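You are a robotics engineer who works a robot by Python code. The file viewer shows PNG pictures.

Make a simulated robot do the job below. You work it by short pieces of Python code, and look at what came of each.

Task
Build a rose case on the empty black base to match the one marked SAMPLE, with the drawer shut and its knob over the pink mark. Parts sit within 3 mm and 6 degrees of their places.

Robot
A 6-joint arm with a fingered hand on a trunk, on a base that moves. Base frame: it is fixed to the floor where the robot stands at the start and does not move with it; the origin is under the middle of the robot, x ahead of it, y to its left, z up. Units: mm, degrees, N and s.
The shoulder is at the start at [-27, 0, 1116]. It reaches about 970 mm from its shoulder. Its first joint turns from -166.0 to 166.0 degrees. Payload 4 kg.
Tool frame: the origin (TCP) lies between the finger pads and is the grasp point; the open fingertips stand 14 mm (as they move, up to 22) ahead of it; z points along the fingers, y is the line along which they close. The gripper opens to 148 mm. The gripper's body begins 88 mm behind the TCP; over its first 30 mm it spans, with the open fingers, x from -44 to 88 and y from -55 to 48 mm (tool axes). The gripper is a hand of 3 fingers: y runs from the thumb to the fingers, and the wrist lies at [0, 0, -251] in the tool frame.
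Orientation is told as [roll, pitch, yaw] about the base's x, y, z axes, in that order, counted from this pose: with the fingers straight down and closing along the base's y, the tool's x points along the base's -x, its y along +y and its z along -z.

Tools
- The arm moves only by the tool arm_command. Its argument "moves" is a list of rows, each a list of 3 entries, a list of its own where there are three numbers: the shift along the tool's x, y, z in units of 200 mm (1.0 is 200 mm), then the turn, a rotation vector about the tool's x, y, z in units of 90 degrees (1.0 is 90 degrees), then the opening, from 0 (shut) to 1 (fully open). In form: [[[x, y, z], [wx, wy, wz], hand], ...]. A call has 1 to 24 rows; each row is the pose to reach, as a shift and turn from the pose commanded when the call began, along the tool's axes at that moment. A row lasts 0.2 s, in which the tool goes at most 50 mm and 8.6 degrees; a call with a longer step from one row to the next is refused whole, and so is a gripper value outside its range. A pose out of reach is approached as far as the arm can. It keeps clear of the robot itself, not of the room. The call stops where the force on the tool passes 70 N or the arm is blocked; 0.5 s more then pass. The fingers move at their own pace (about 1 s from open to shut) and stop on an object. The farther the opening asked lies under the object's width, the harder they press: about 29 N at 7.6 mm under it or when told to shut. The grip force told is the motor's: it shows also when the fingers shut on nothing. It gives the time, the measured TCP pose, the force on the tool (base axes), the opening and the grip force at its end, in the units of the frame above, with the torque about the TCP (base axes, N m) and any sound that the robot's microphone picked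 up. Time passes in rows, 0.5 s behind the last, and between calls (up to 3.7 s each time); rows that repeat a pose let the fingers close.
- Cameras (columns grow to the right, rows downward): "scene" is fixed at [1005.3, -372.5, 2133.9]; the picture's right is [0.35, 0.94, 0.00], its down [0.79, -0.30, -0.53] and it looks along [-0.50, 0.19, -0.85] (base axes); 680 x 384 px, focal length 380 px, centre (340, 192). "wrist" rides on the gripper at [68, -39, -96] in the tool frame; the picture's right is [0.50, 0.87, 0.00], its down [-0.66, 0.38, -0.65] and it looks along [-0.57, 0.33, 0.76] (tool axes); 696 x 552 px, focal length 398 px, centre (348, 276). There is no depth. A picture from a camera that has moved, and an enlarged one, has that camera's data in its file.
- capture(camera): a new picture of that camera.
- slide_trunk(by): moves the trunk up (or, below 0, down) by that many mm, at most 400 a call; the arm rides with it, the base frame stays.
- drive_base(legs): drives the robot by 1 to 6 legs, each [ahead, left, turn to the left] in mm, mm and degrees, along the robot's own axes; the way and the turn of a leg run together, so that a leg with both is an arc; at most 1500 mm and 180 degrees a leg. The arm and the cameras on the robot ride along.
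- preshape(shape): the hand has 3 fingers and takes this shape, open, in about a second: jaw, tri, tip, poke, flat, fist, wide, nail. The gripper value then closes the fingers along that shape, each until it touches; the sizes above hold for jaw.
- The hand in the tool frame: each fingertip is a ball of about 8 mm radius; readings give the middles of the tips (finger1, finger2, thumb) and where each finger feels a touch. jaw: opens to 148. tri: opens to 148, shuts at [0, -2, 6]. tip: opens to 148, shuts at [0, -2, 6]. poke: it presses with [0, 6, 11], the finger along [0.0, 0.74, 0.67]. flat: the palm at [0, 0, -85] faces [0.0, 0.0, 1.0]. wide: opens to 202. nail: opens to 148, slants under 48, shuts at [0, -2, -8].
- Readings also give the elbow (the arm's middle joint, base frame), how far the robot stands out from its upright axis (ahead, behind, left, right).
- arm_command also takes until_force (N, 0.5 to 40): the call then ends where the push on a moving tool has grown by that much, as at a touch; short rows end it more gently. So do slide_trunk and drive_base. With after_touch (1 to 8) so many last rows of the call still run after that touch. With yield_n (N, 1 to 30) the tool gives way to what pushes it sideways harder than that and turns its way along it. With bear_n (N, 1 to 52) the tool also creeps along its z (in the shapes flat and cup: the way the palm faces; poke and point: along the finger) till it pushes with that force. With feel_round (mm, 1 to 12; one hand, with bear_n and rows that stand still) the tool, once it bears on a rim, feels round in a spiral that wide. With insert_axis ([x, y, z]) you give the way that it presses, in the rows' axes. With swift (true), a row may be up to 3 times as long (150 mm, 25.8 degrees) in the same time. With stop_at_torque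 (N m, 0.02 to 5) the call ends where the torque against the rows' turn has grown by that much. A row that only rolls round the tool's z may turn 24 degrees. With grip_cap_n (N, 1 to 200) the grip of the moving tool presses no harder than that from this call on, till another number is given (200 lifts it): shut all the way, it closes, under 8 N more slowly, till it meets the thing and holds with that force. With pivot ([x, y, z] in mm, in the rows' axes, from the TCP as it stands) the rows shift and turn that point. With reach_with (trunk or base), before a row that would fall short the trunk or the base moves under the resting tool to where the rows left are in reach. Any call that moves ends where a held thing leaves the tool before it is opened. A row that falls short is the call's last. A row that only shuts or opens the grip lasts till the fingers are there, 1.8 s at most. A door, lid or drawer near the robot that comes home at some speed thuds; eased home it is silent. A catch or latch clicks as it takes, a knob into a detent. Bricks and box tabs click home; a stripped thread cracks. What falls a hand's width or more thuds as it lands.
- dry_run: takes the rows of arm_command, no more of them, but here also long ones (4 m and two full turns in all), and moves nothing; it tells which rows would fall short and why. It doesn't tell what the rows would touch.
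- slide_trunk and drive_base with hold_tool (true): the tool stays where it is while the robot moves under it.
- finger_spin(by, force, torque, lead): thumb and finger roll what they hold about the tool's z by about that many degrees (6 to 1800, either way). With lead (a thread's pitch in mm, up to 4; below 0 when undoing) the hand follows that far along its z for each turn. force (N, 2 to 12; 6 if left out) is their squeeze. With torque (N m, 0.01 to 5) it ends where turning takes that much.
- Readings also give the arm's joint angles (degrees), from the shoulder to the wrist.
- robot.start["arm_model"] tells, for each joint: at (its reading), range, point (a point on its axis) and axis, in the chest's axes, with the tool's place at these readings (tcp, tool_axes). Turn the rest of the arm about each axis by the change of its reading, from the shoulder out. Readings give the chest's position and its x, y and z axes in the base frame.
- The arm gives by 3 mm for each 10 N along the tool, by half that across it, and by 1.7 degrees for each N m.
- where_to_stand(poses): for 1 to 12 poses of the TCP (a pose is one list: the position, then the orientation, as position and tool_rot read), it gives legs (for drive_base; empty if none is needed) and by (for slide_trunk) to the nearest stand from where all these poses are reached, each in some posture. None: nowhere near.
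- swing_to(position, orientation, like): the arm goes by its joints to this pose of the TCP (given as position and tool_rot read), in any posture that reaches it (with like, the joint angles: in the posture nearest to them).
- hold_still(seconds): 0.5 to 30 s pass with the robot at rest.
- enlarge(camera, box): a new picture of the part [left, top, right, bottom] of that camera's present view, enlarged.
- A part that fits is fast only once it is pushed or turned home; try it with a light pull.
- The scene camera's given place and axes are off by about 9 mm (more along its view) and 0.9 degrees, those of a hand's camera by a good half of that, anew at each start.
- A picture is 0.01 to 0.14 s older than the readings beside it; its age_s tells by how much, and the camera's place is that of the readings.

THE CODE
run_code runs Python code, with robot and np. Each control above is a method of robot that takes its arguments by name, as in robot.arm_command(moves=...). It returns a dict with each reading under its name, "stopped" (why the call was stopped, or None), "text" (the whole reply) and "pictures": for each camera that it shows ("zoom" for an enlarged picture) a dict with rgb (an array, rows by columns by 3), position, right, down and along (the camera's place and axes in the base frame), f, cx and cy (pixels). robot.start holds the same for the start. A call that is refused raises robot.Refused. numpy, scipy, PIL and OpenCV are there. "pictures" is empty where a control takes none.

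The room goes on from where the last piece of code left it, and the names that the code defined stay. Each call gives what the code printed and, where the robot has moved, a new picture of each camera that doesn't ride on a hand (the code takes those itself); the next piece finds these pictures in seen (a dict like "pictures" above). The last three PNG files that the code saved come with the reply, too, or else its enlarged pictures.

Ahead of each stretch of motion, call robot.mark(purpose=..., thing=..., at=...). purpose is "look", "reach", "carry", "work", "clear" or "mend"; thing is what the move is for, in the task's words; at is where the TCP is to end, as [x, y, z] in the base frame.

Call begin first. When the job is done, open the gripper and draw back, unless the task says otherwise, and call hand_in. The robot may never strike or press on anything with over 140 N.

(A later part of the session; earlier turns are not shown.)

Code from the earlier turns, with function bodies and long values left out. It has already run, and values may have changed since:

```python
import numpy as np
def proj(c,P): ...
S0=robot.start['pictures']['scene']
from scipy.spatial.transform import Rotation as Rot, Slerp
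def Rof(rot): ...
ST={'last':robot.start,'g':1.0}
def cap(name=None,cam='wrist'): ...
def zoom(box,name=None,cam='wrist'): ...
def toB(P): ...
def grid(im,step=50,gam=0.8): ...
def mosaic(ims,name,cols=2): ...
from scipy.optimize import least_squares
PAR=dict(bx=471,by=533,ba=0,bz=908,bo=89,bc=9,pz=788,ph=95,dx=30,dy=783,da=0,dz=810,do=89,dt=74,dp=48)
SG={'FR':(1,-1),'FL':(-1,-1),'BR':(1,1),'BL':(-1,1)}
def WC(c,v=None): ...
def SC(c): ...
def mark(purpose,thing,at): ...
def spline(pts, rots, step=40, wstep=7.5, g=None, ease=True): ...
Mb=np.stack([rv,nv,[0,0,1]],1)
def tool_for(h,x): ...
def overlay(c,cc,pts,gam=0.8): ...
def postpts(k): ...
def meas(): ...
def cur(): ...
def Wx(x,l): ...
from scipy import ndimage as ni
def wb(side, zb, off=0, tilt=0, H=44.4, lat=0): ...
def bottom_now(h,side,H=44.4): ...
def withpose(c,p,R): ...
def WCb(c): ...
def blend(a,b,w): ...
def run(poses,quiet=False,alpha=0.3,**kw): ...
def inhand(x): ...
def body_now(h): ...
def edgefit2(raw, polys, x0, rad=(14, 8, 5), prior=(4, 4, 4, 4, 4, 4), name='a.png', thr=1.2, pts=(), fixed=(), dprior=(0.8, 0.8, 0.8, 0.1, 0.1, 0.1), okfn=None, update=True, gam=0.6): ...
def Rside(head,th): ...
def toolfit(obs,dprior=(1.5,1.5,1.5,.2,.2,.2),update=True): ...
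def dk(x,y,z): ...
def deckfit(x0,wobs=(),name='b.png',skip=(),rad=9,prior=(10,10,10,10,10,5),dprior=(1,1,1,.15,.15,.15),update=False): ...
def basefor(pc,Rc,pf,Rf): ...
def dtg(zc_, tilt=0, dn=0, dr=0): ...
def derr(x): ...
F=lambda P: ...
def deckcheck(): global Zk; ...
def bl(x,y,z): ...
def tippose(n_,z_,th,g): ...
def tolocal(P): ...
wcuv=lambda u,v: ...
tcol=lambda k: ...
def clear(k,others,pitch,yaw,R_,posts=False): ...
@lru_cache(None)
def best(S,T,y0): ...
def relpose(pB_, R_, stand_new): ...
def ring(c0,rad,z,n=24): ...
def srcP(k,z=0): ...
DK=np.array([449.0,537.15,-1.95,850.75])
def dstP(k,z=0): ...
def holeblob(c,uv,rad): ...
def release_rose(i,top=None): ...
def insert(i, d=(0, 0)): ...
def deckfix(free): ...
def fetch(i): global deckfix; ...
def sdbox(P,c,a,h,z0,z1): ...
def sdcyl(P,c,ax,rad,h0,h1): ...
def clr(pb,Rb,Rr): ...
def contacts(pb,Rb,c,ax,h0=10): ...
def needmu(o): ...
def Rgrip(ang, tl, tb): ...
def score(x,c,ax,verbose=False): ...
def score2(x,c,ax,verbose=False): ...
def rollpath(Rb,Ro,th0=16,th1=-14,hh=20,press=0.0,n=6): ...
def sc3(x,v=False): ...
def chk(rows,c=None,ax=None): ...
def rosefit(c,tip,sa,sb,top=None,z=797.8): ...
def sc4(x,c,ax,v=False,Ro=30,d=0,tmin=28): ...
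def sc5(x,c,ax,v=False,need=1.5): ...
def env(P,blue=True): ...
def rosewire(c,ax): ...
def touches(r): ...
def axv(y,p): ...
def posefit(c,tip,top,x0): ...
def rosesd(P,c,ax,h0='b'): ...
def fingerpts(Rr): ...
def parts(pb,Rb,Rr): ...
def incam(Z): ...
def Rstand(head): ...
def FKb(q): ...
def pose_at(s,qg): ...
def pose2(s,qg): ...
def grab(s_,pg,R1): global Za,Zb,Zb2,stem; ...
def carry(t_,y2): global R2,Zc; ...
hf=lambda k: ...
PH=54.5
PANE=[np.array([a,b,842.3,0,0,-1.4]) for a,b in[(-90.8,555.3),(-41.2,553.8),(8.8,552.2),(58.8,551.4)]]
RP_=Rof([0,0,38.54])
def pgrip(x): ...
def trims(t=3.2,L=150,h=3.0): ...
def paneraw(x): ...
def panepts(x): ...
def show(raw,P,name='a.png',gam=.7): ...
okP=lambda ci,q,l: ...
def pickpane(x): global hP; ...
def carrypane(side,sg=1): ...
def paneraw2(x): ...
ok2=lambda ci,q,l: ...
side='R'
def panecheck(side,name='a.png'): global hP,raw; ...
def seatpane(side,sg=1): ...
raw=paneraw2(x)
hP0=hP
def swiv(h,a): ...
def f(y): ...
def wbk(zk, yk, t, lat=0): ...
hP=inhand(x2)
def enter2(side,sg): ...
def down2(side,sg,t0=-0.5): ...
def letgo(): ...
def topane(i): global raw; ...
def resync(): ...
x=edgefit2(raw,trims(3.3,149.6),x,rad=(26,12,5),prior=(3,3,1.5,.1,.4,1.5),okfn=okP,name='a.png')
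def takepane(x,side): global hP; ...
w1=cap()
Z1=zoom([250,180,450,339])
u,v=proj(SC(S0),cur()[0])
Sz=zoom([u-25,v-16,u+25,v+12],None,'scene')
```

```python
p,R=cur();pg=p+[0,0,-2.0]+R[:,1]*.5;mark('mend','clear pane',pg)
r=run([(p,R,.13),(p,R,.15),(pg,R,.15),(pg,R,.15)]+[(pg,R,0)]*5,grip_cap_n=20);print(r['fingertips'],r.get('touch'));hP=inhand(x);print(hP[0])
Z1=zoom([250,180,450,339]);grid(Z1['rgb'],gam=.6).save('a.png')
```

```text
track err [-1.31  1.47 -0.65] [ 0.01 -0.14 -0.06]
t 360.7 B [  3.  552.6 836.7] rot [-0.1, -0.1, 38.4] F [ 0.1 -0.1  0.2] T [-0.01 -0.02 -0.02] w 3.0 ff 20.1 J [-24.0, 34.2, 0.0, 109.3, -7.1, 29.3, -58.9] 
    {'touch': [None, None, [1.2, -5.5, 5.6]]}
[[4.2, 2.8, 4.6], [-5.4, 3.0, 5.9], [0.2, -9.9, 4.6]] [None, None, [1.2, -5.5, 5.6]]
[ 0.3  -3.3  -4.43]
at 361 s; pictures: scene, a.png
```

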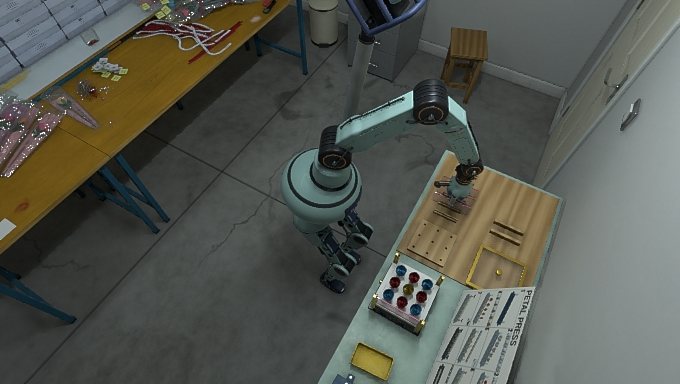

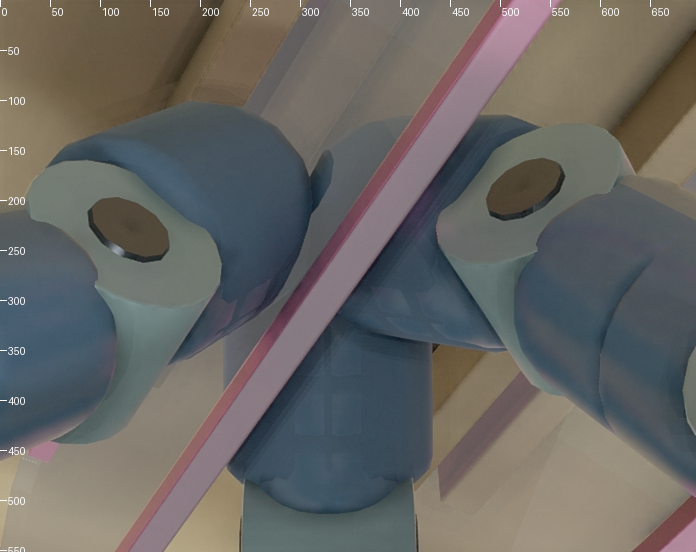

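```python
from scipy.optimize import minimize
def pink(rgb):
    a=rgb.astype(float)+8;R_,G_,B_=a[...,0],a[...,1],a[...,2]
    return np.clip((R_/G_-1.06)/.1,0,1)*np.clip((B_/G_-.97)/.07,0,1)*np.clip((2.0-R_/G_)/.3,0,1)
def prepink():
    global hP
    w=zoom([200,0,560,450]);wb_=WCb(w);best=None;m0=pink(w['rgb'])
    ys=np.linspace(-74,74,60);Lp=np.array([(0,y,z) for z in(-1.2,-PH+1.5) for y in ys]);Le=np.array([(0,y,z) for z in(-1.2,-PH+1.5) for y in(-77,-76,76,77)]);p,R=cur();h0=hP;pv=np.array([0,-3,5.])
    def H(v):
        Q=Rot.from_rotvec(np.radians(v[3:])).as_matrix();return pv+Q@(h0[0]-pv)+v[:3],Q@h0[1]
    def val(v,m):
        h=H(v);o=[]
        for L_ in(Lp,Le):
            W=p+(h[0]+L_@h[1].T)@R.T;q=W-wb_['position'];z=q@wb_['along'];o.append(ni.map_coordinates(m,[wb_['cy']+wb_['f']*(q@wb_['down'])/z-.5,wb_['cx']+wb_['f']*(q@wb_['right'])/z-.5],order=1))
        return -o[0].mean()+.3*o[1].mean()+.003*np.sum((v/[2,1,1.5,3,3,1])**2)
    ms=[ni.gaussian_filter(m0,s_) for s_ in(6,2.5)]
    for a in(-5,-2.5,0,2.5,5):
        v=np.array([0,0,0,a,0,0.])
        for m in ms: s_=minimize(val,v,args=(m,),method='Powell',options={'xtol':.05,'ftol':1e-3});v=s_.x
        if best is None or s_.fun<best[0]: best=(s_.fun,v)
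    print('prefit',round(best[0],2),best[1].round(1));hP=H(best[1])
side='B';r=carrypane(side,-1);assert not r['stopped']
resync();keep=(ST['cmd'],hP);prepink();b=panecheck(side,rad=(16,9,5))
```

```text
pane clearance [ 38  69 101 116 115 117 121 123 125 127 127 106  78  42  21  23  25  27
  16   5]
  track err [ 0.73 -3.1  -1.2 ] [ 0.09  0.1  -0.27]
t 365.8 B [453.5 623.1 964.9] rot [-0.5, 3.2, -51.7] F [0.3 1.3 0. ] T [-0.01  0.05  0.  ] w 3.0 ff 19.4 J [28.8, 33.4, 0.0, 83.3, 7.6, 58.3, -31.5] 
    {'touch': [None, None, [0.1, -5.2, 5.0]]}
prefit -0.75 [-0.  -1.4  1.2  1.3  0.4 -0.1]
Traceback (most recent call last):
  File "code190", line 23, in <module>
    resync();keep=(ST['cmd'],hP);prepink();b=panecheck(side,rad=(16,9,5))
                                             ~~~~~~~~~^^^^^^^^^^^^^^^^^^^
TypeError: panecheck() got an unexpected keyword argument 'rad'
at 366 s; pictures: scene, 954_zoom.png
```

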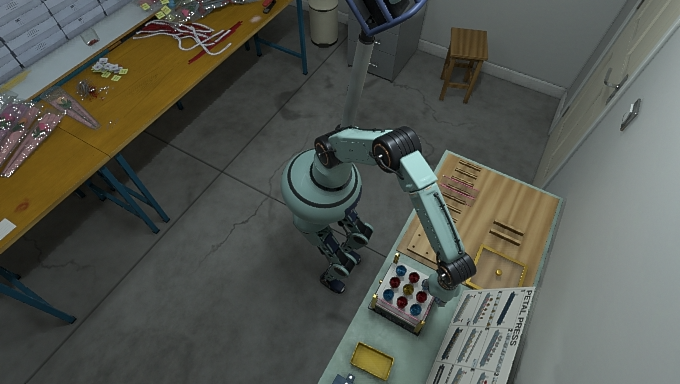

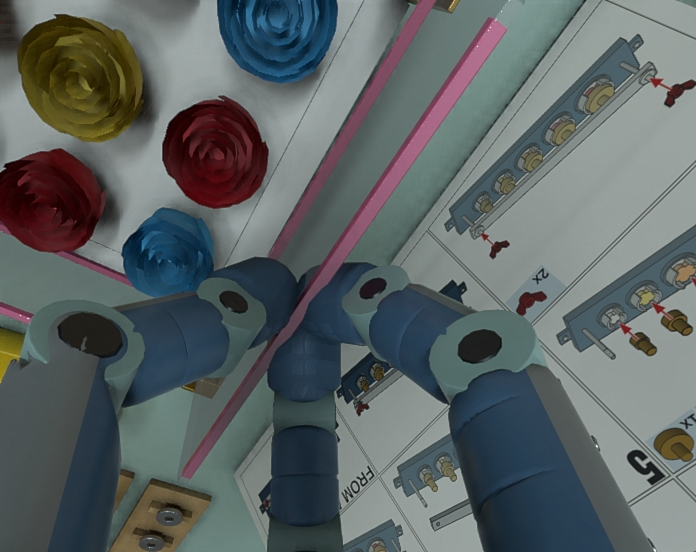

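```python
def panecheck(side,name='a.png',rad=(14,8,5),ok=None,fixed=(),new=True,dprior=(.8,.8,.8,.1,.1,.1)):
    global raw,hP
    x=body_now(hP)
    if new: raw=paneraw2(x)
    x2=edgefit2(raw,trims(3.3,149.6),x,rad=rad,prior=(2,2,1,1,1,1),okfn=ok or ok2,name=name,fixed=fixed,dprior=dprior);hP=inhand(x2);b=bottom_now(hP,side,PH);print('in hand',hP[0].round(1),'bottom',b.round(2));return b
okBF=lambda ci,q,l: not(ci>=2 and l[1]<40) and not(ci==1 and l[2]<-20 and abs(l[1])<73)
keep=(ST['cmd'],hP);b=panecheck(side,rad=(22,10,5),ok=okBF)
```

```text
fit [453.24 619.72 967.26  -1.06  -1.45 -92.  ] tool corr [-0.28  0.74  0.65  0.15  0.04  0.07] inl [(109, 109), (62, 65), (0, 0), (66, 66)]
in hand [ 0.3 -4.  -1.8] bottom [  4.46   0.64 912.78  -1.06  -1.45  -0.63]
at 366 s; pictures: a.png
```

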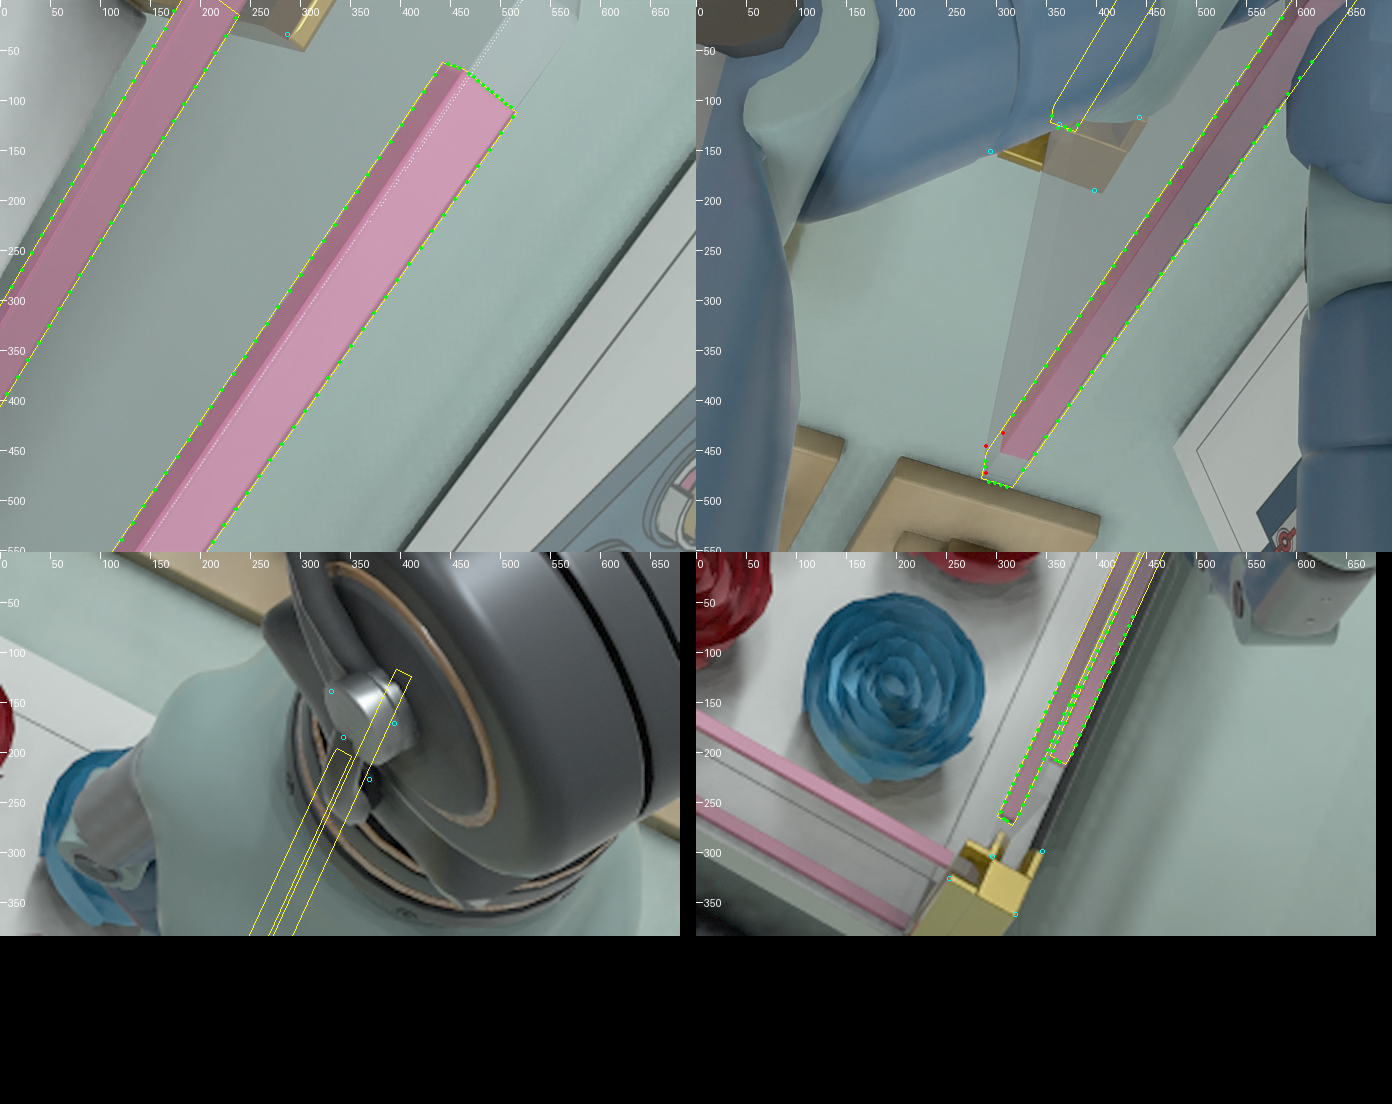

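```python
def nearest(ci,uv,mx=30):
    c=WCb(raw[ci][1]);P=[q for k in SG for q in postpts(k)];d=[np.linalg.norm(proj(c,q)-uv) if (q-c['position'])@c['along']>10 else 1e9 for q in P];i=int(np.argmin(d));assert d[i]<mx,d[i];return (ci,P[i],np.array(uv,float))
def manual(fx,wobs,sobs):
    global hP
    fixed=[nearest(ci,uv) for ci,uv in fx];p0,R0_=ST['cmd'];T=lambda y:(p0+Mb@y[6:9],Rot.from_rotvec(np.radians(Mb@y[9:12])).as_matrix()@R0_);y0=np.r_[body_now(hP),np.zeros(6)]
    def f(y):
        cs=[WC(withpose(c,*T(y))) if k=='w' else SC(c) for k,c in raw]
        return np.concatenate([(proj(cs[ci],P)-uv)/3 for ci,P,uv in fixed]+[(proj(cs[ci],Wx(y,l))-uv)/3 for ci,l,uv in wobs]+[(proj(cs[ci],Wx(y,l))-uv)/2 for ci,l,uv in sobs]+[(y-y0)/np.r_[3,3,3,3,2,2,1,1,1,.12,.12,.12]])
    s_=least_squares(f,y0);y=s_.x;print('manual',(y-y0).round(1),'res',s_.fun[:-12].round(1));ST['cmd']=T(y);hP=inhand(y[:6]);return fixed
fixed=manual([(0,(304,49)),(1,(406,193)),(1,(451,121)),(1,(302,155))],[(0,(0,-74.8,0),(489,89)),(1,(0,74.8,0),(318,456))],[(3,(0,74.8,-1.5),(363,208)),(3,(0,74.8,-PH+1.5),(311,268))])
b=panecheck(side,rad=(9,5),ok=okBF,fixed=fixed,new=False)
```

```text
manual [-0.5 -0.4 -2.5 -0.6  0.3  0.4 -0.2 -1.2 -0.  -0.  -0.   0.1] res [-0.8 -0.2  0.1  0.1  0.  -0.1  0.   0.1  0.1 -0.1  0.4  0.3 -0.8  0.3
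 -0.   0. ]
fit [452.95 619.44 964.76  -1.97  -1.51 -91.46] tool corr [ 0.07  0.15 -0.22  0.14 -0.01  0.08] inl [(109, 109), (62, 62), (0, 0), (65, 65)]
in hand [ 0.4 -3.2  0.5] bottom [  4.82  -0.5  910.31  -1.97  -1.51  -0.09]
at 366 s; pictures: a.png
```

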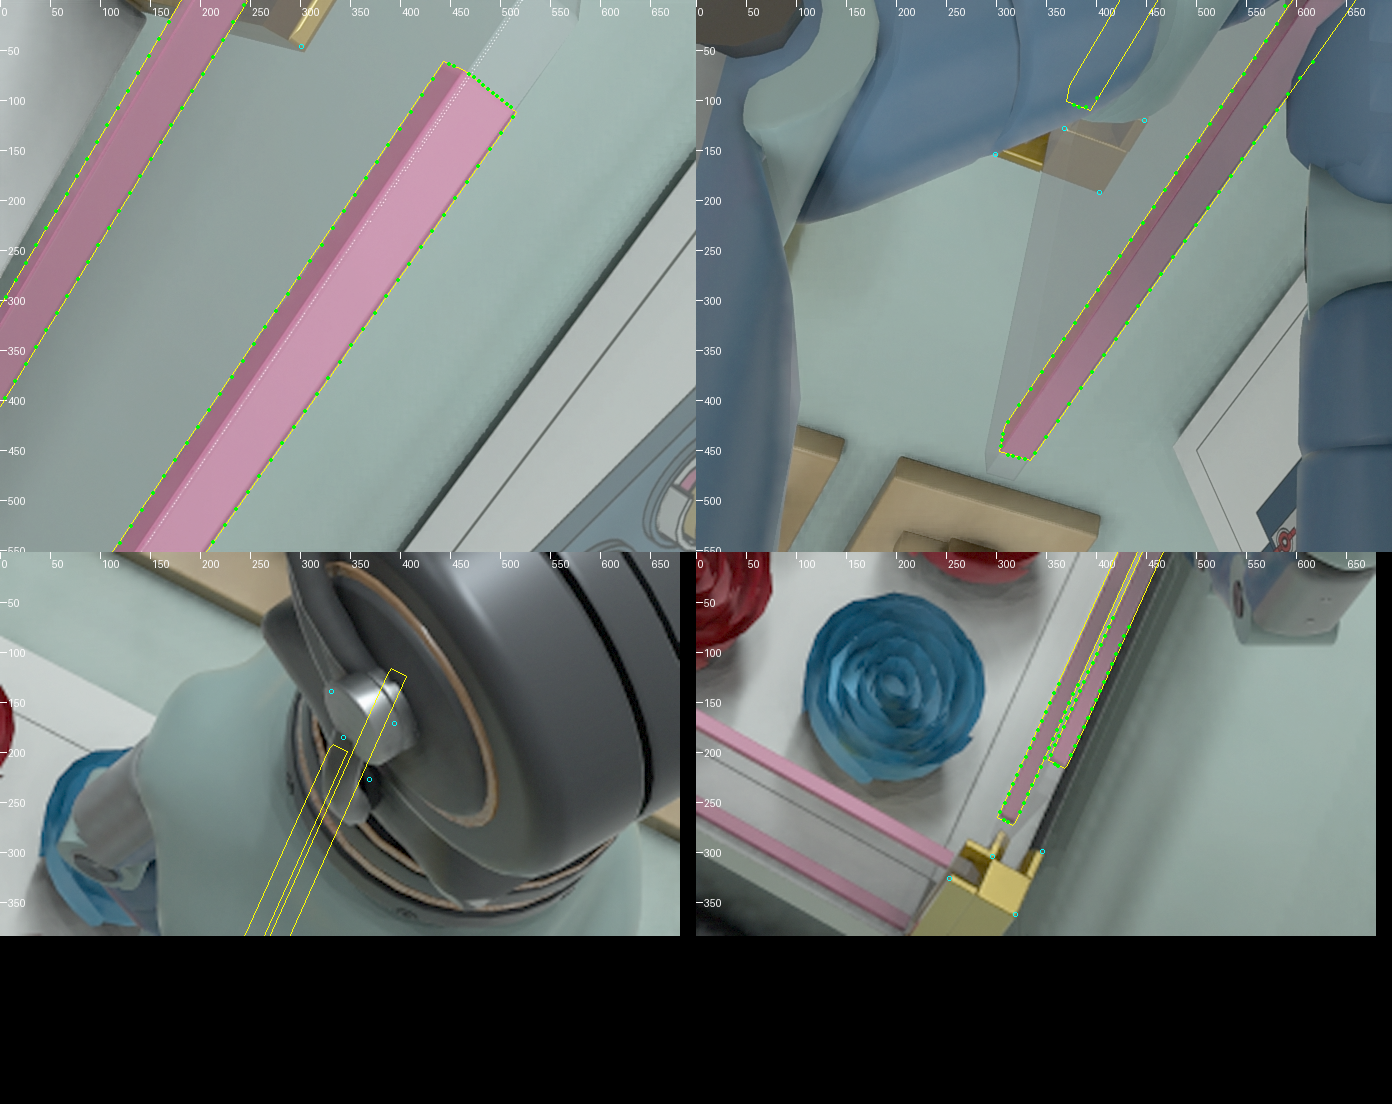

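```python
Z2=zoom([250,180,450,339]);mosaic([grid(Z1['rgb'],gam=.6),overlay(Z2,WCb(Z2),[Wx(body_now(hP),(a,y,0)) for a in(-1.65,1.65) for y in np.arange(-30,31,6)],.6)],'a.png');print(ST['last']['text'])
```

```text
t: 365.8
position: [768.8, 53.1, 964.9]
tool_rot: [-0.5, 3.2, -51.7]
wrist_force: [1.2, 0.6, 0.0]
torque: [0.03, 0.04, 0.0]
grip_width: 3.0
finger_force: 19.4
shape: jaw
fingertips: [[4.2, 2.8, 4.6], [-5.4, 3.0, 5.9], [0.2, -9.9, 4.6]]
touch: [-, -, [0.1, -5.2, 5.0]]
joint angles: [28.8, 33.4, 0.0, 83.3, 7.6, 58.3, -31.5]
elbow: [475.4, -7.1, 1375.3]
joints allow a turn about the tool's z of: [200.0, -140.0]
trunk travel left (down, up): [-267.0, 50.0]
robot x, y, heading: [231.2, -55.5, 39.8]
stands out: [544.0, 284.0, 331.0, 328.0]
chest position: [188.3, -92.3, 1120.2]
chest axes: [[0.7629, 0.631, -0.1406], [-0.6373, 0.7706, 0.0], [0.1083, 0.0896, 0.9901]]
stops so far: 1
at 366 s; pictures: a.png
```

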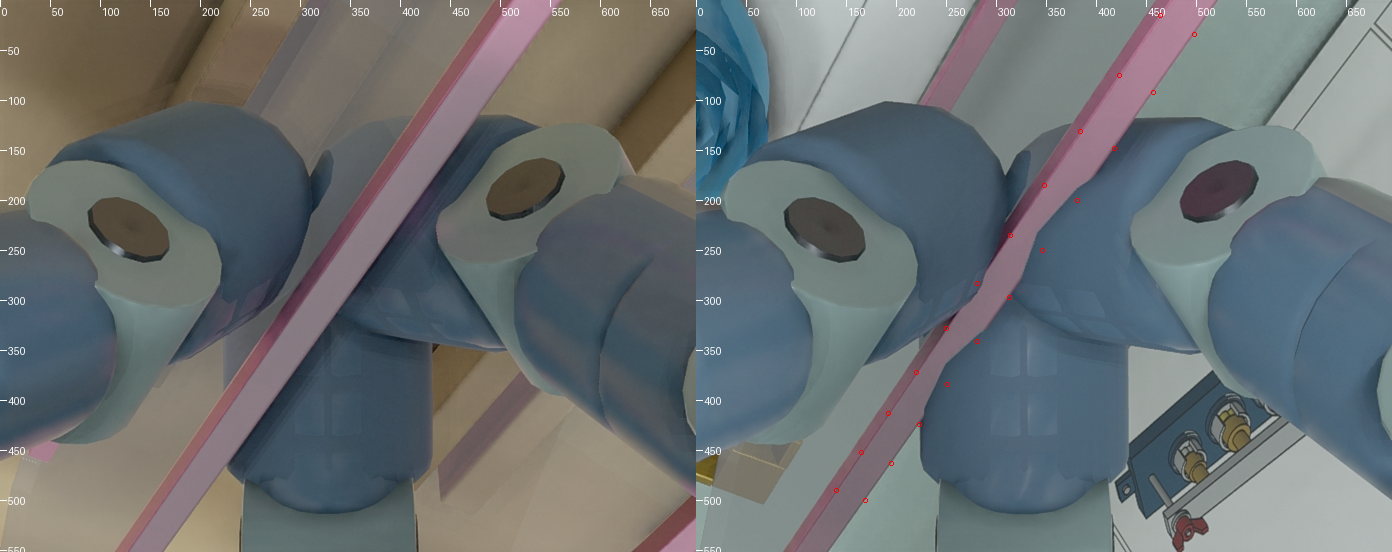

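```python
W=lambda dz,off,t,lat=0:(*tool_for(hP,wb(side,PAR['bz']+dz,-off,-t,PH,lat)),0)
r=run([W(6,1.2,2.5,3.5),W(7.3,1.8,3.2,.8),W(7.3,1.9,3.3,0)],alpha=.2)
Z3=zoom([250,180,450,339]);keep=(ST['cmd'],hP);b=panecheck(side,rad=(10,7,5),ok=okBF)
mosaic([grid(Z2['rgb'],gam=.6),grid(Z3['rgb'],gam=.6)],'b.png')
```

```text
track err [0.37 0.94 1.27] [-0.09 -0.07 -0.31]
t 366.6 B [452.1 626.4 970.8] rot [1.2, 4.4, -51.7] F [ 0.1 -0.2 -0.1] T [-0.01 -0.01  0.01] w 3.0 ff 19.9 J [29.5, 33.0, 0.0, 83.4, 10.0, 58.0, -33.5] 
    {'touch': [None, None, [1.1, -4.7, 4.7]]}
fit [452.93 623.38 968.7   -2.94   0.03 -91.58] tool corr [ 0.08  0.22  0.08  0.13  0.03 -0.01] inl [(110, 110), (63, 63), (0, 0), (67, 67)]
in hand [ 0.4 -3.1  0.9] bottom [ -0.59  -1.53 914.28  -2.94   0.03  -0.21]
at 367 s; pictures: scene, a.png, b.png
```

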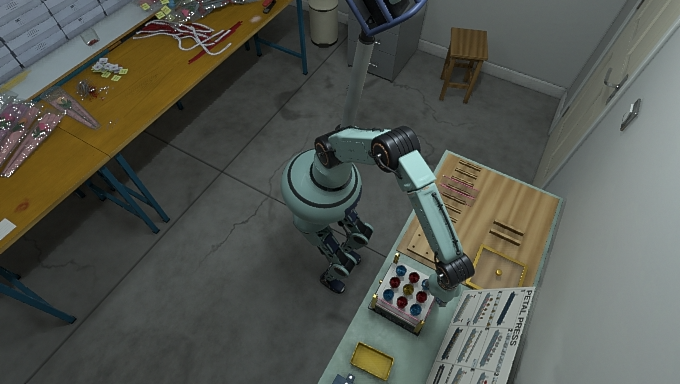

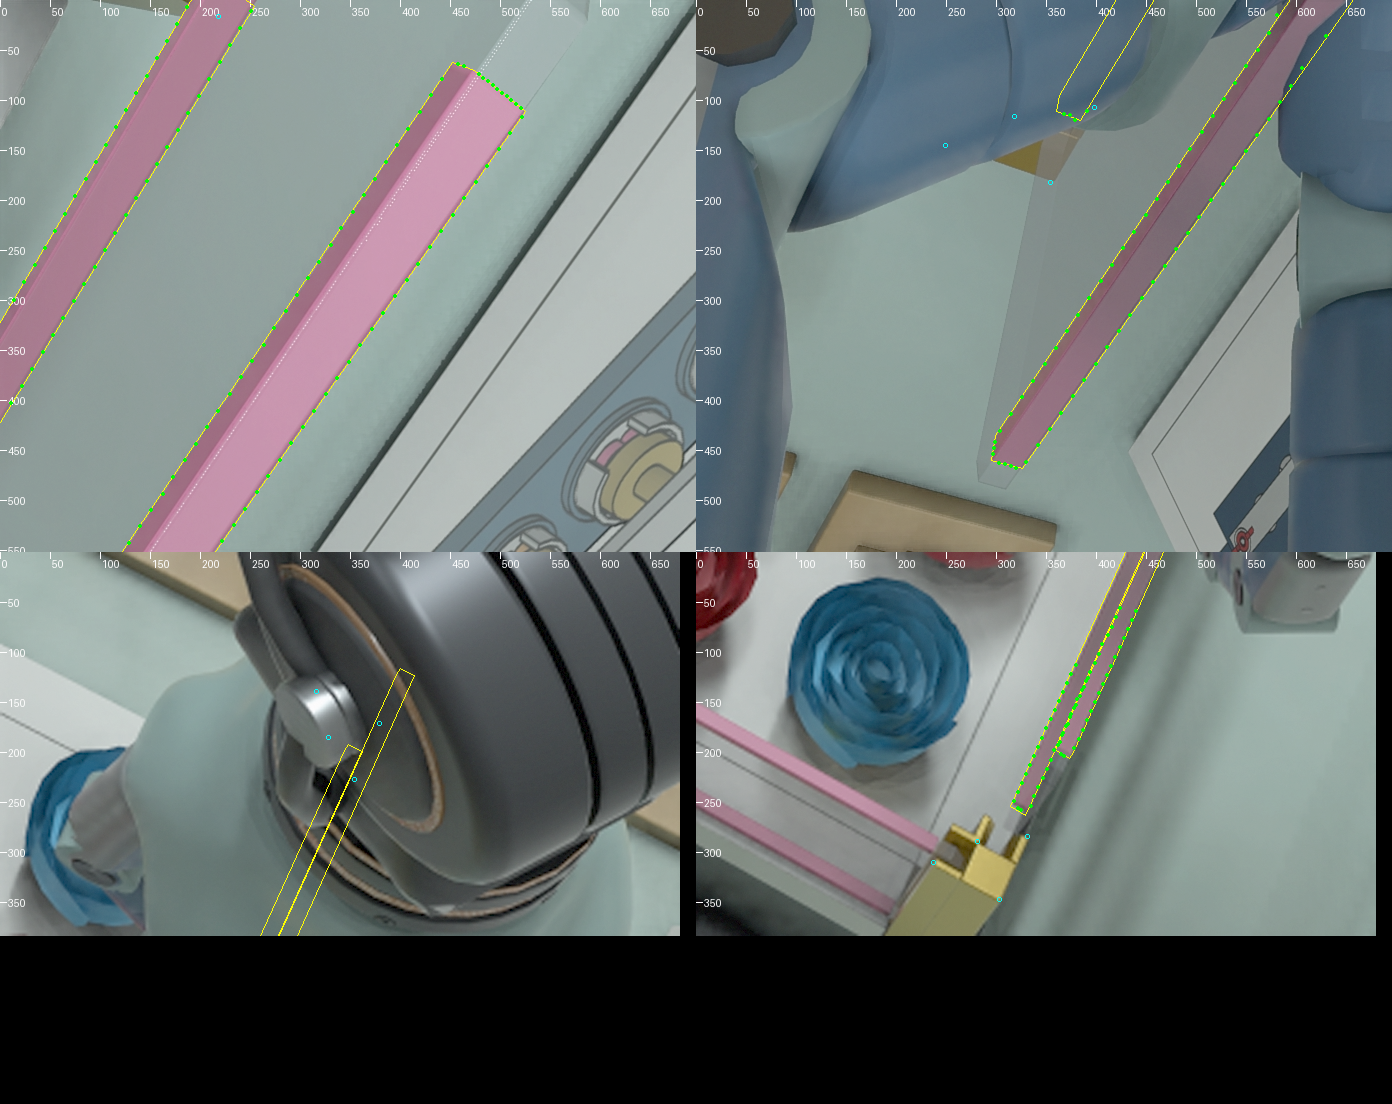

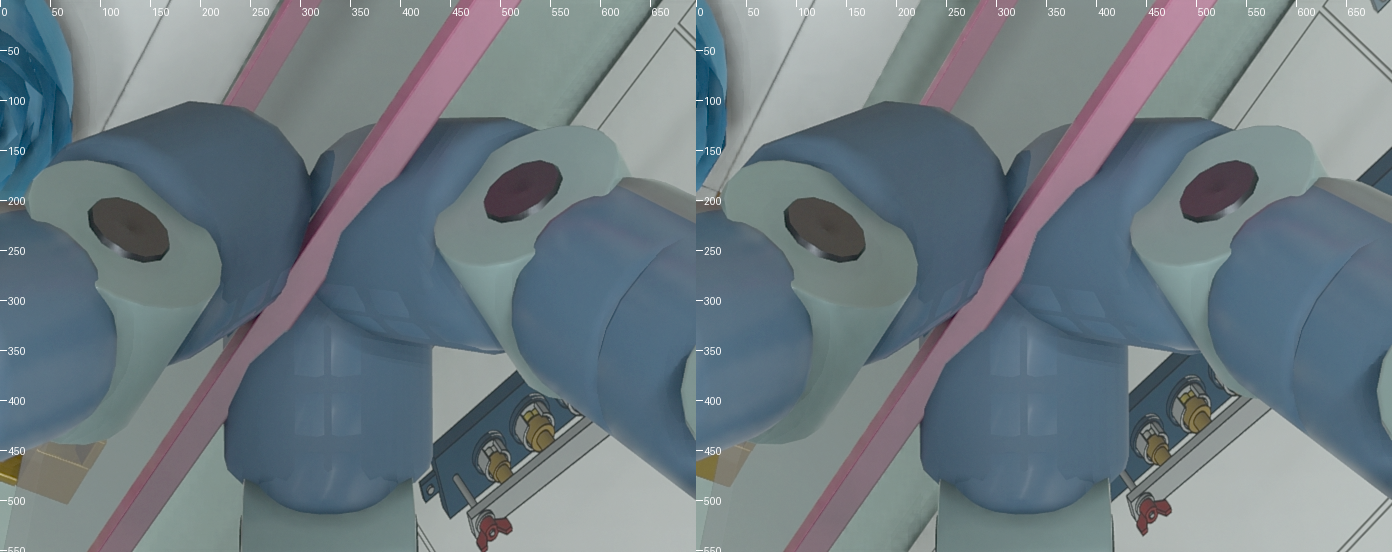

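```python
mark('carry','clear pane',tool_for(hP,wb(side,DK[3],0,0,PH))[0])
r=enter2(side,-1);b=panecheck(side,rad=(12,7,5),ok=okBF)
```

```text
track err [-1.17  1.44 -0.76] [-0.13  0.1  -0.06]
t 368.7 B [454.2 627.2 952.3] rot [1.3, 3.7, -51.2] F [-0.4 -1.   0.5] T [-0.05  0.02  0.01] w 3.0 ff 20.0 J [29.2, 34.4, 0.0, 84.0, 9.4, 55.7, -33.5] 
    {'touch': [None, None, [0.7, -5.1, 4.7]]}
fit [454.97 624.51 952.73  -2.35  -1.25 -91.71] tool corr [-0.45  1.67  0.11  0.19  0.01  0.05] inl [(107, 107), (59, 62), (0, 0), (64, 66)]
in hand [ 0.4 -3.   0.8] bottom [ -0.57   1.03 898.29  -2.35  -1.25  -0.34]
at 369 s; pictures: scene, a.png
```

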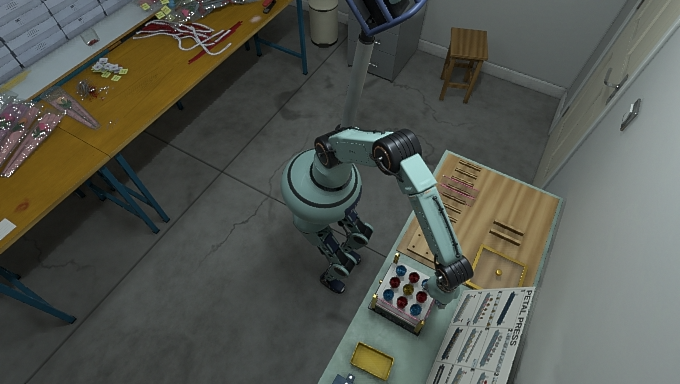

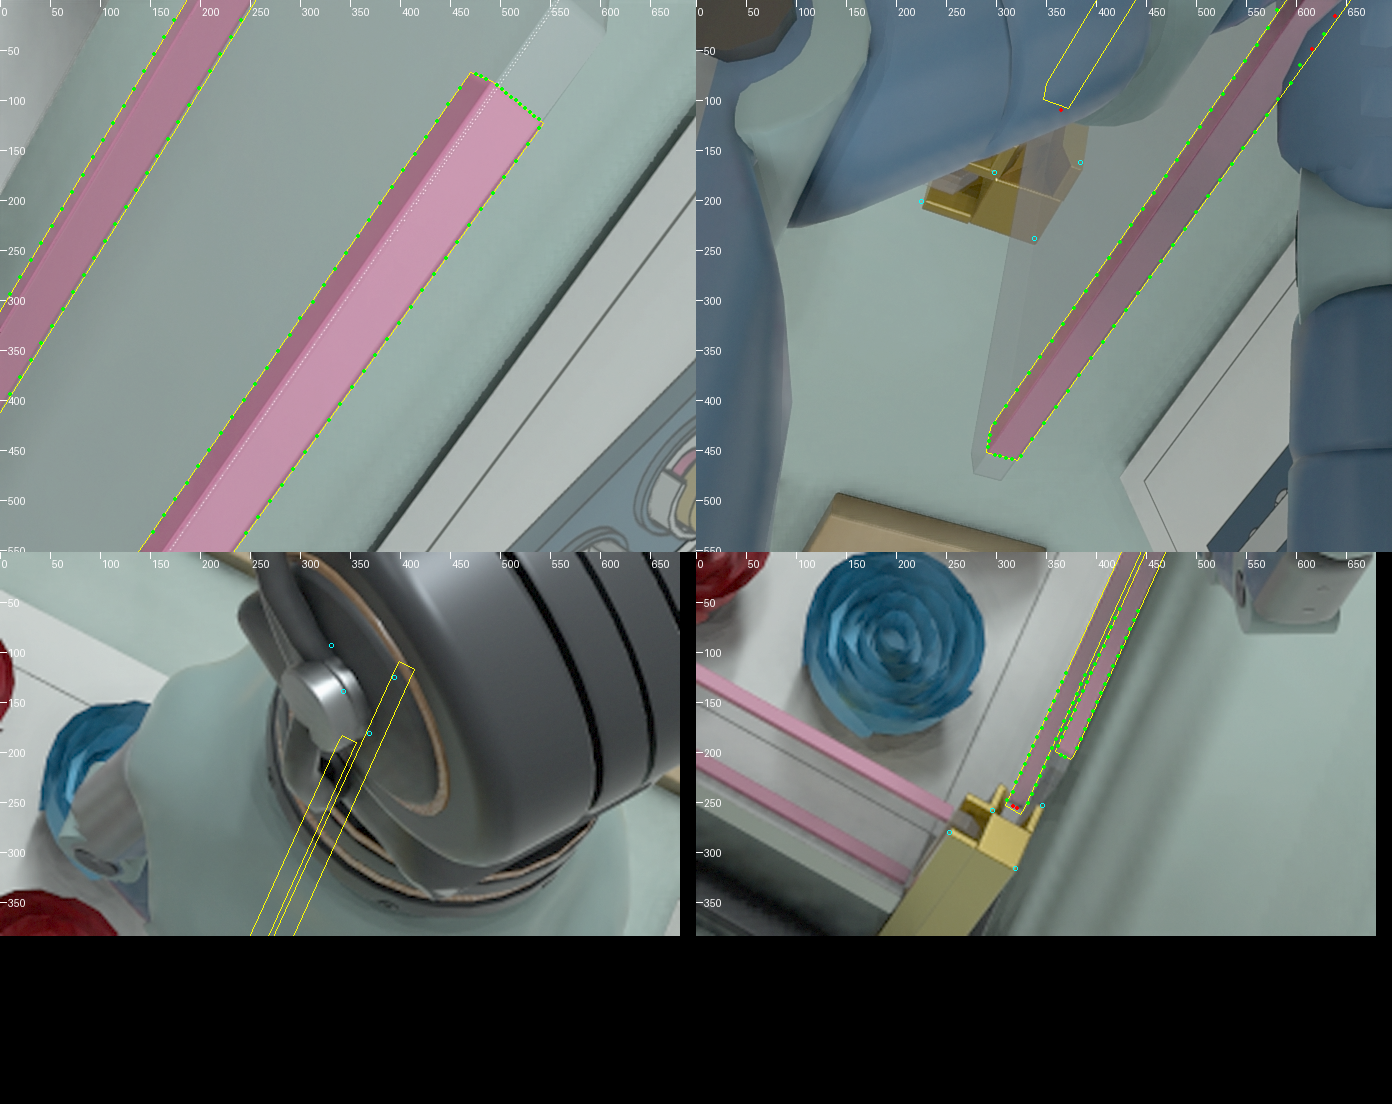

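```python
x=body_now(hP);x[4]=-0.2;hP=inhand(x)
r=down2(side,-1,t0=-0.2);b=panecheck(side,rad=(12,7,5),ok=okBF)
```

```text
track err [-0.06 -0.22  0.81] [-0.44 -0.02 -0.07]
t 371.2 B [451.1 626.  904. ] rot [1.2, 1.0, -50.8] F [2.1 2.5 1.8] T [-0.01 -0.02 -0.01] w 3.0 ff 19.5 J [27.6, 37.0, 0.0, 87.8, 7.0, 47.6, -31.7] 
    {'touch': [None, None, [-0.2, -5.2, 5.3]]}
bottom [  0.   -0.  848.2   0.2   0.   -0. ]
fit [450.89 623.47 902.4    1.76  -0.11 -92.15] tool corr [-0.46  0.05  0.44 -0.09  0.01  0.03] inl [(108, 108), (62, 65), (0, 0), (53, 57)]
in hand [ 0.5 -2.4  1.6] bottom [ -0.47   0.89 847.93   1.76  -0.11  -0.78]
at 371 s; pictures: scene, a.png
```

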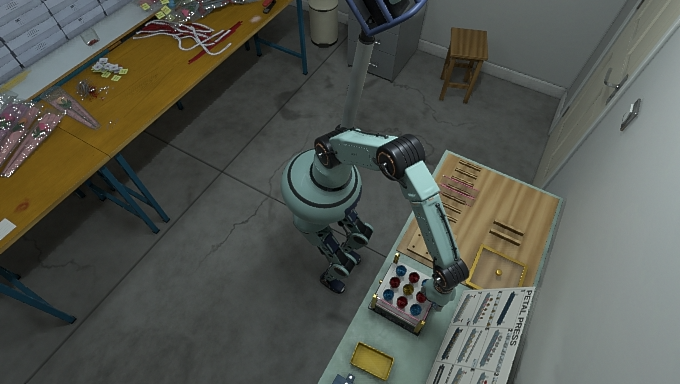

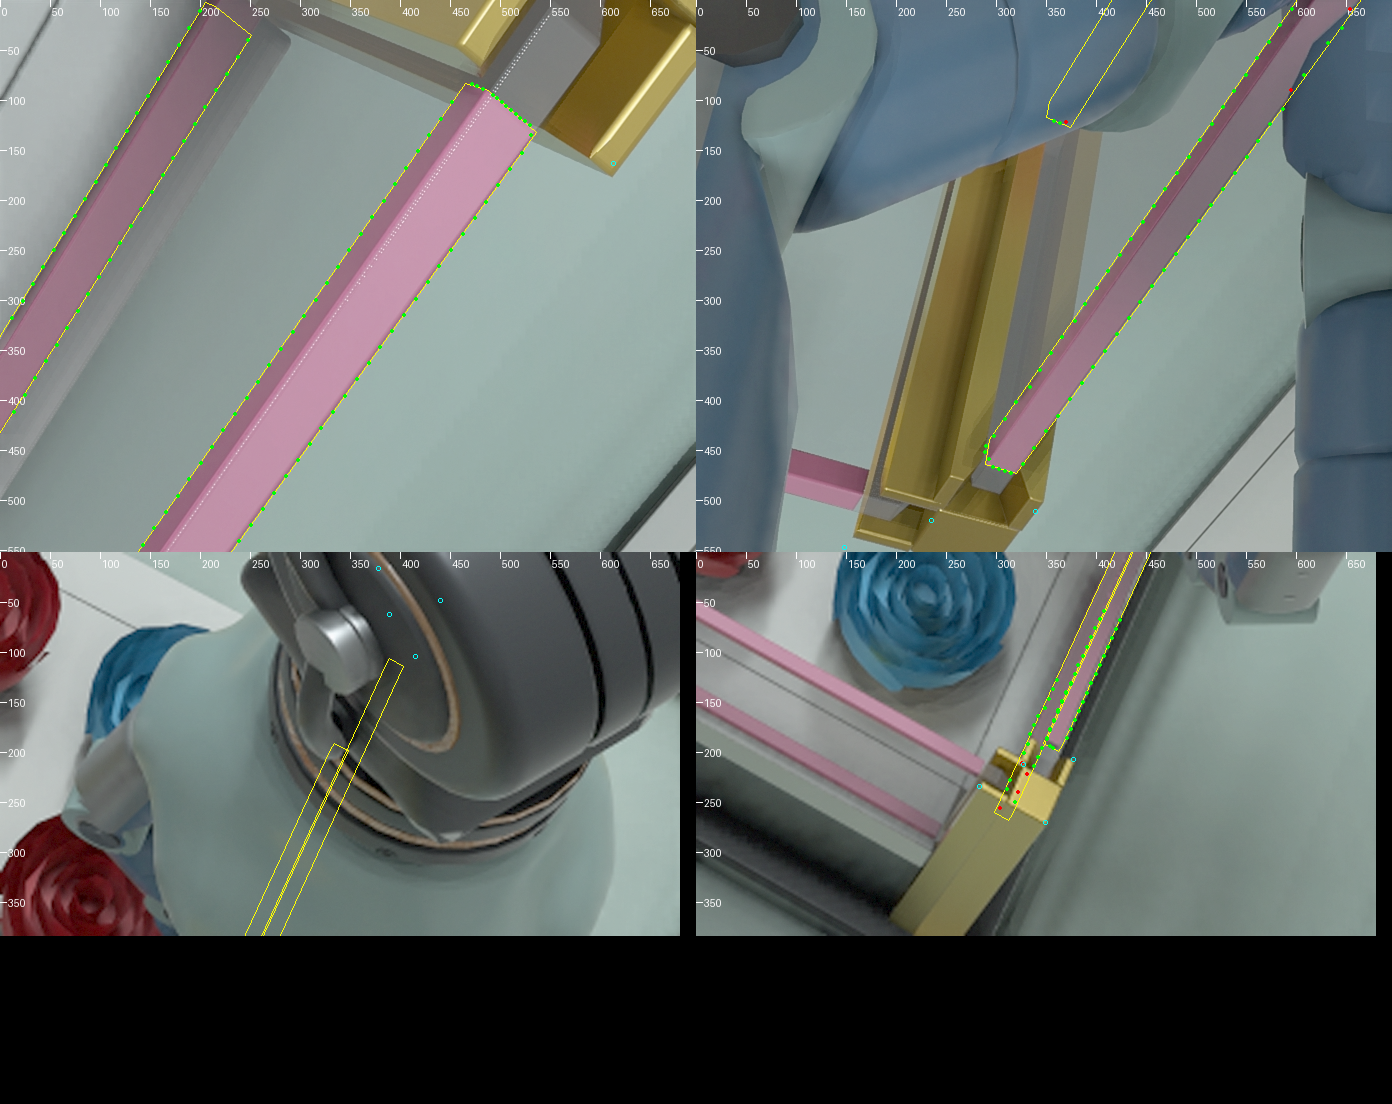

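```python
def topane(i):
    global raw
    resync();p,R=cur();pg=pgrip(PANE[i])+Mb@np.array([-1.3,-.6,0]);mark('reach','clear pane',pg)
    d=(pg-p)*[1,1,0];L_=np.linalg.norm(d);d/=L_;p0=p*[1,1,0]
    rows=spline([p,p0+d*30+[0,0,953],p0+d*L_*.7+[0,0,950],pg-d*22+[0,0,68],pg+[0,0,36]],[R,R,RP_,RP_,RP_],46,7.8,[.17]*5);print('clear',min(clr(toB(a),Mb.T@b,[21]*3) for a,b,g in rows).round())
    r=run(rows);resync();x=PANE[i].copy();x[0]-=1.3;x[1]-=.5;x[2]=841.6;raw=paneraw(x)
    x=edgefit2(raw,trims(3.3,149.6),x,rad=(26,12,5),prior=(3,3,1.5,.1,.4,1.5),okfn=okP,name='a.png');print(x-PANE[i]);return x
r=letgo();x=topane(1)
def casepic(name='b.png'):
    Sz=zoom([362,252,452,342],None,'scene');P=[Wx(wb(s_,DK[3],0,0,PH),(0,y,z)) for s_ in 'LRBF' for y in(-74.8,0,74.8) for z in(-1.5,-PH+1.5)]
    ims=[]
    for bx in([368,290,418,318],[400,300,450,338],[366,252,426,290],[405,262,455,300]):
        Z=zoom(bx,None,'scene');ims.append(overlay(Z,SC(Z),P,.8))
    mosaic(ims,name)
casepic()
```

```text
clear 32.0
  track err [-1.89 -0.04 -0.82] [-0.04  0.08 -0.36]
t 377.6 B [-46.5 553.2 875.2] rot [0.1, 0.1, 38.1] F [ 0.3 -0.6  0.5] T [-0.05  0.02 -0.01] w 26.0 ff 0.1 J [-29.3, 32.1, 0.0, 104.7, -6.7, 36.4, -54.2] 
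fit [-45.56 552.79 837.01   0.05   0.1   -1.49] tool corr [-1.37  0.08  2.47 -0.04  0.01  0.01] inl [(73, 77), (73, 77), (50, 55), (44, 44)]
[-4.36 -1.01 -5.29  0.05  0.1  -0.09]
at 378 s; pictures: scene, a.png, b.png
```

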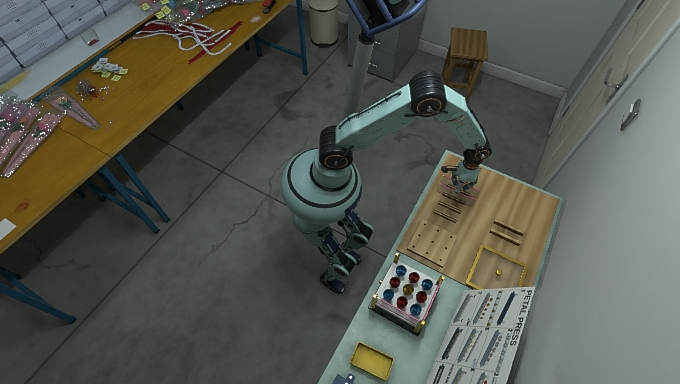

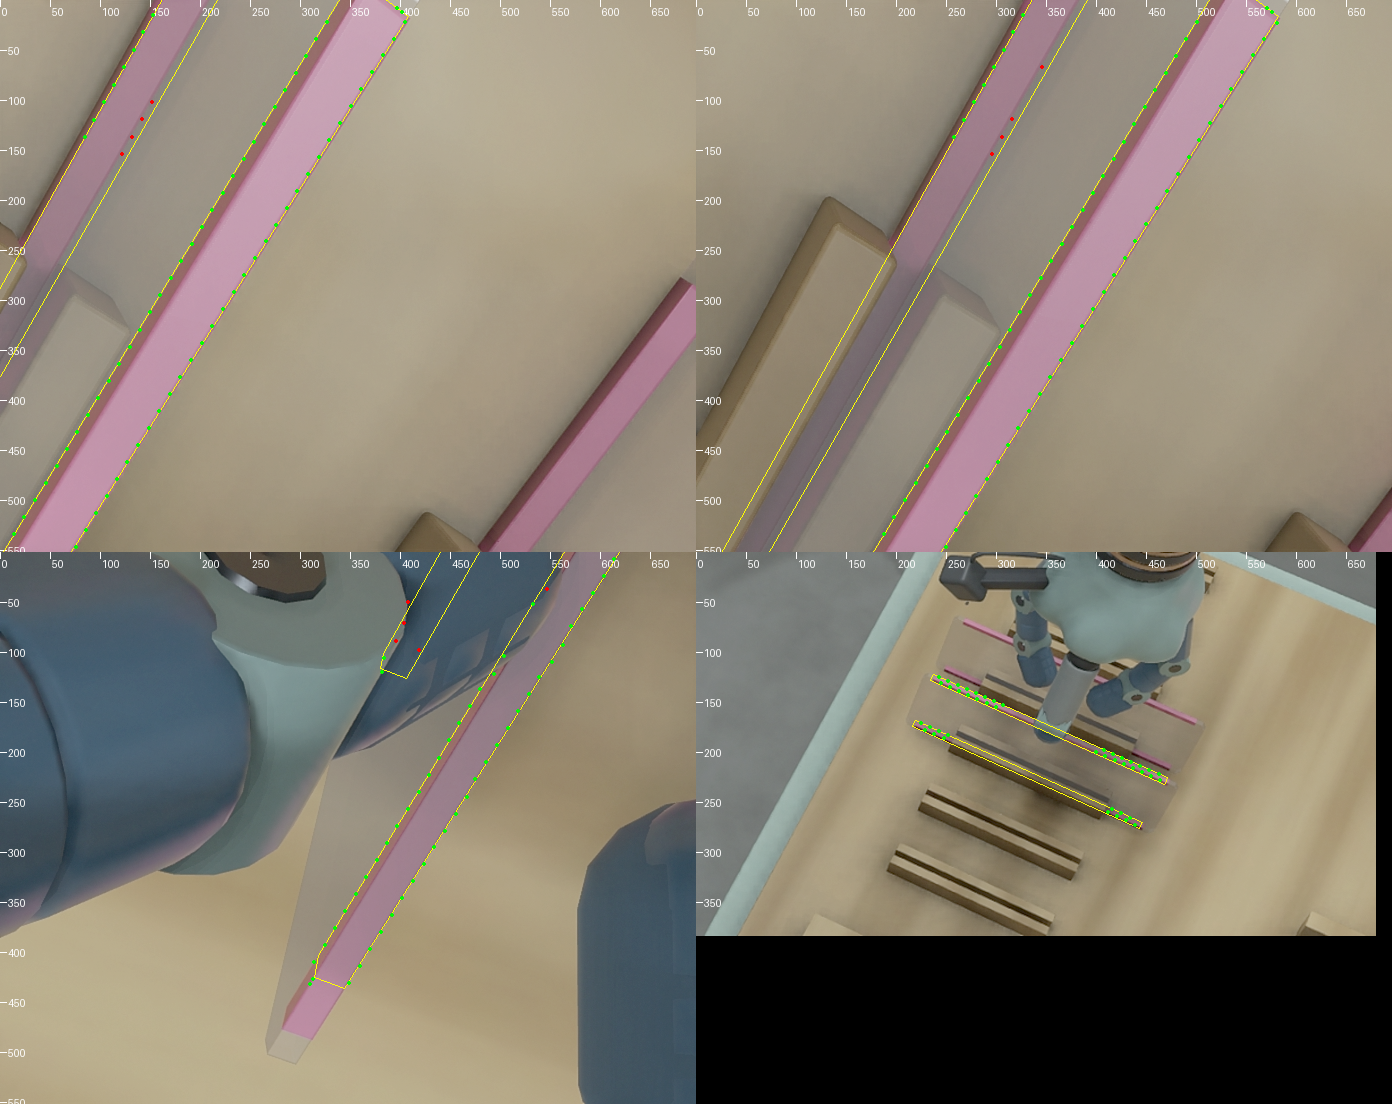

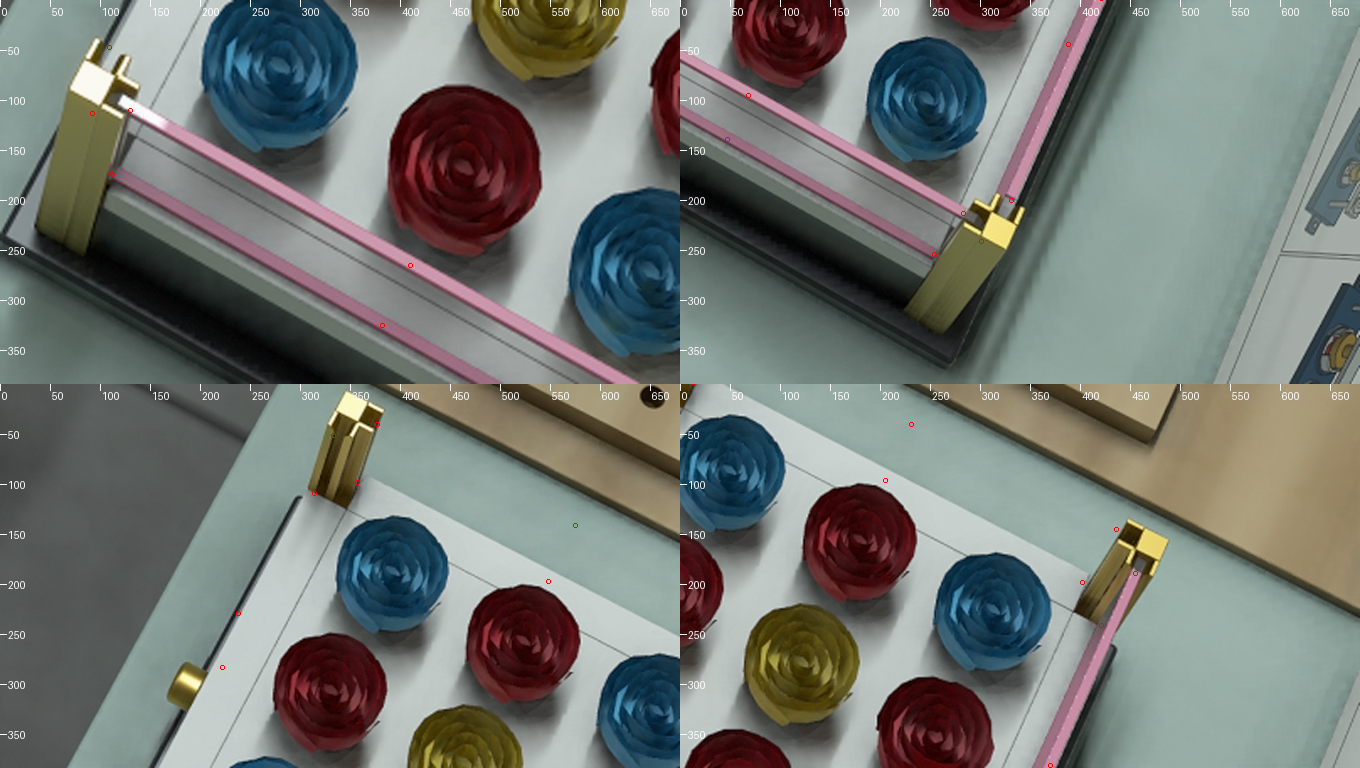

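```python
def rackfit(i):
    resync();x=PANE[i].copy();x[0]-=1.3;x[1]-=.5;x[2]=841.5
    x=edgefit2(raw,trims(3.3,149.6),x,rad=(26,12,5),prior=(3,3,.05,.05,.3,1.5),dprior=(.8,.8,.3,.05,.05,.05),okfn=okP,name='a.png');print(x-PANE[i]);return x
x=rackfit(1)
```

```text
fit [-42.61 553.   841.48   0.02   0.01  -1.44] tool corr [-0.09  0.02  0.63 -0.01 -0.    0.  ] inl [(54, 80), (53, 80), (55, 59), (44, 44)]
[-1.41 -0.8  -0.82  0.02  0.01 -0.04]
at 378 s; pictures: a.png
```

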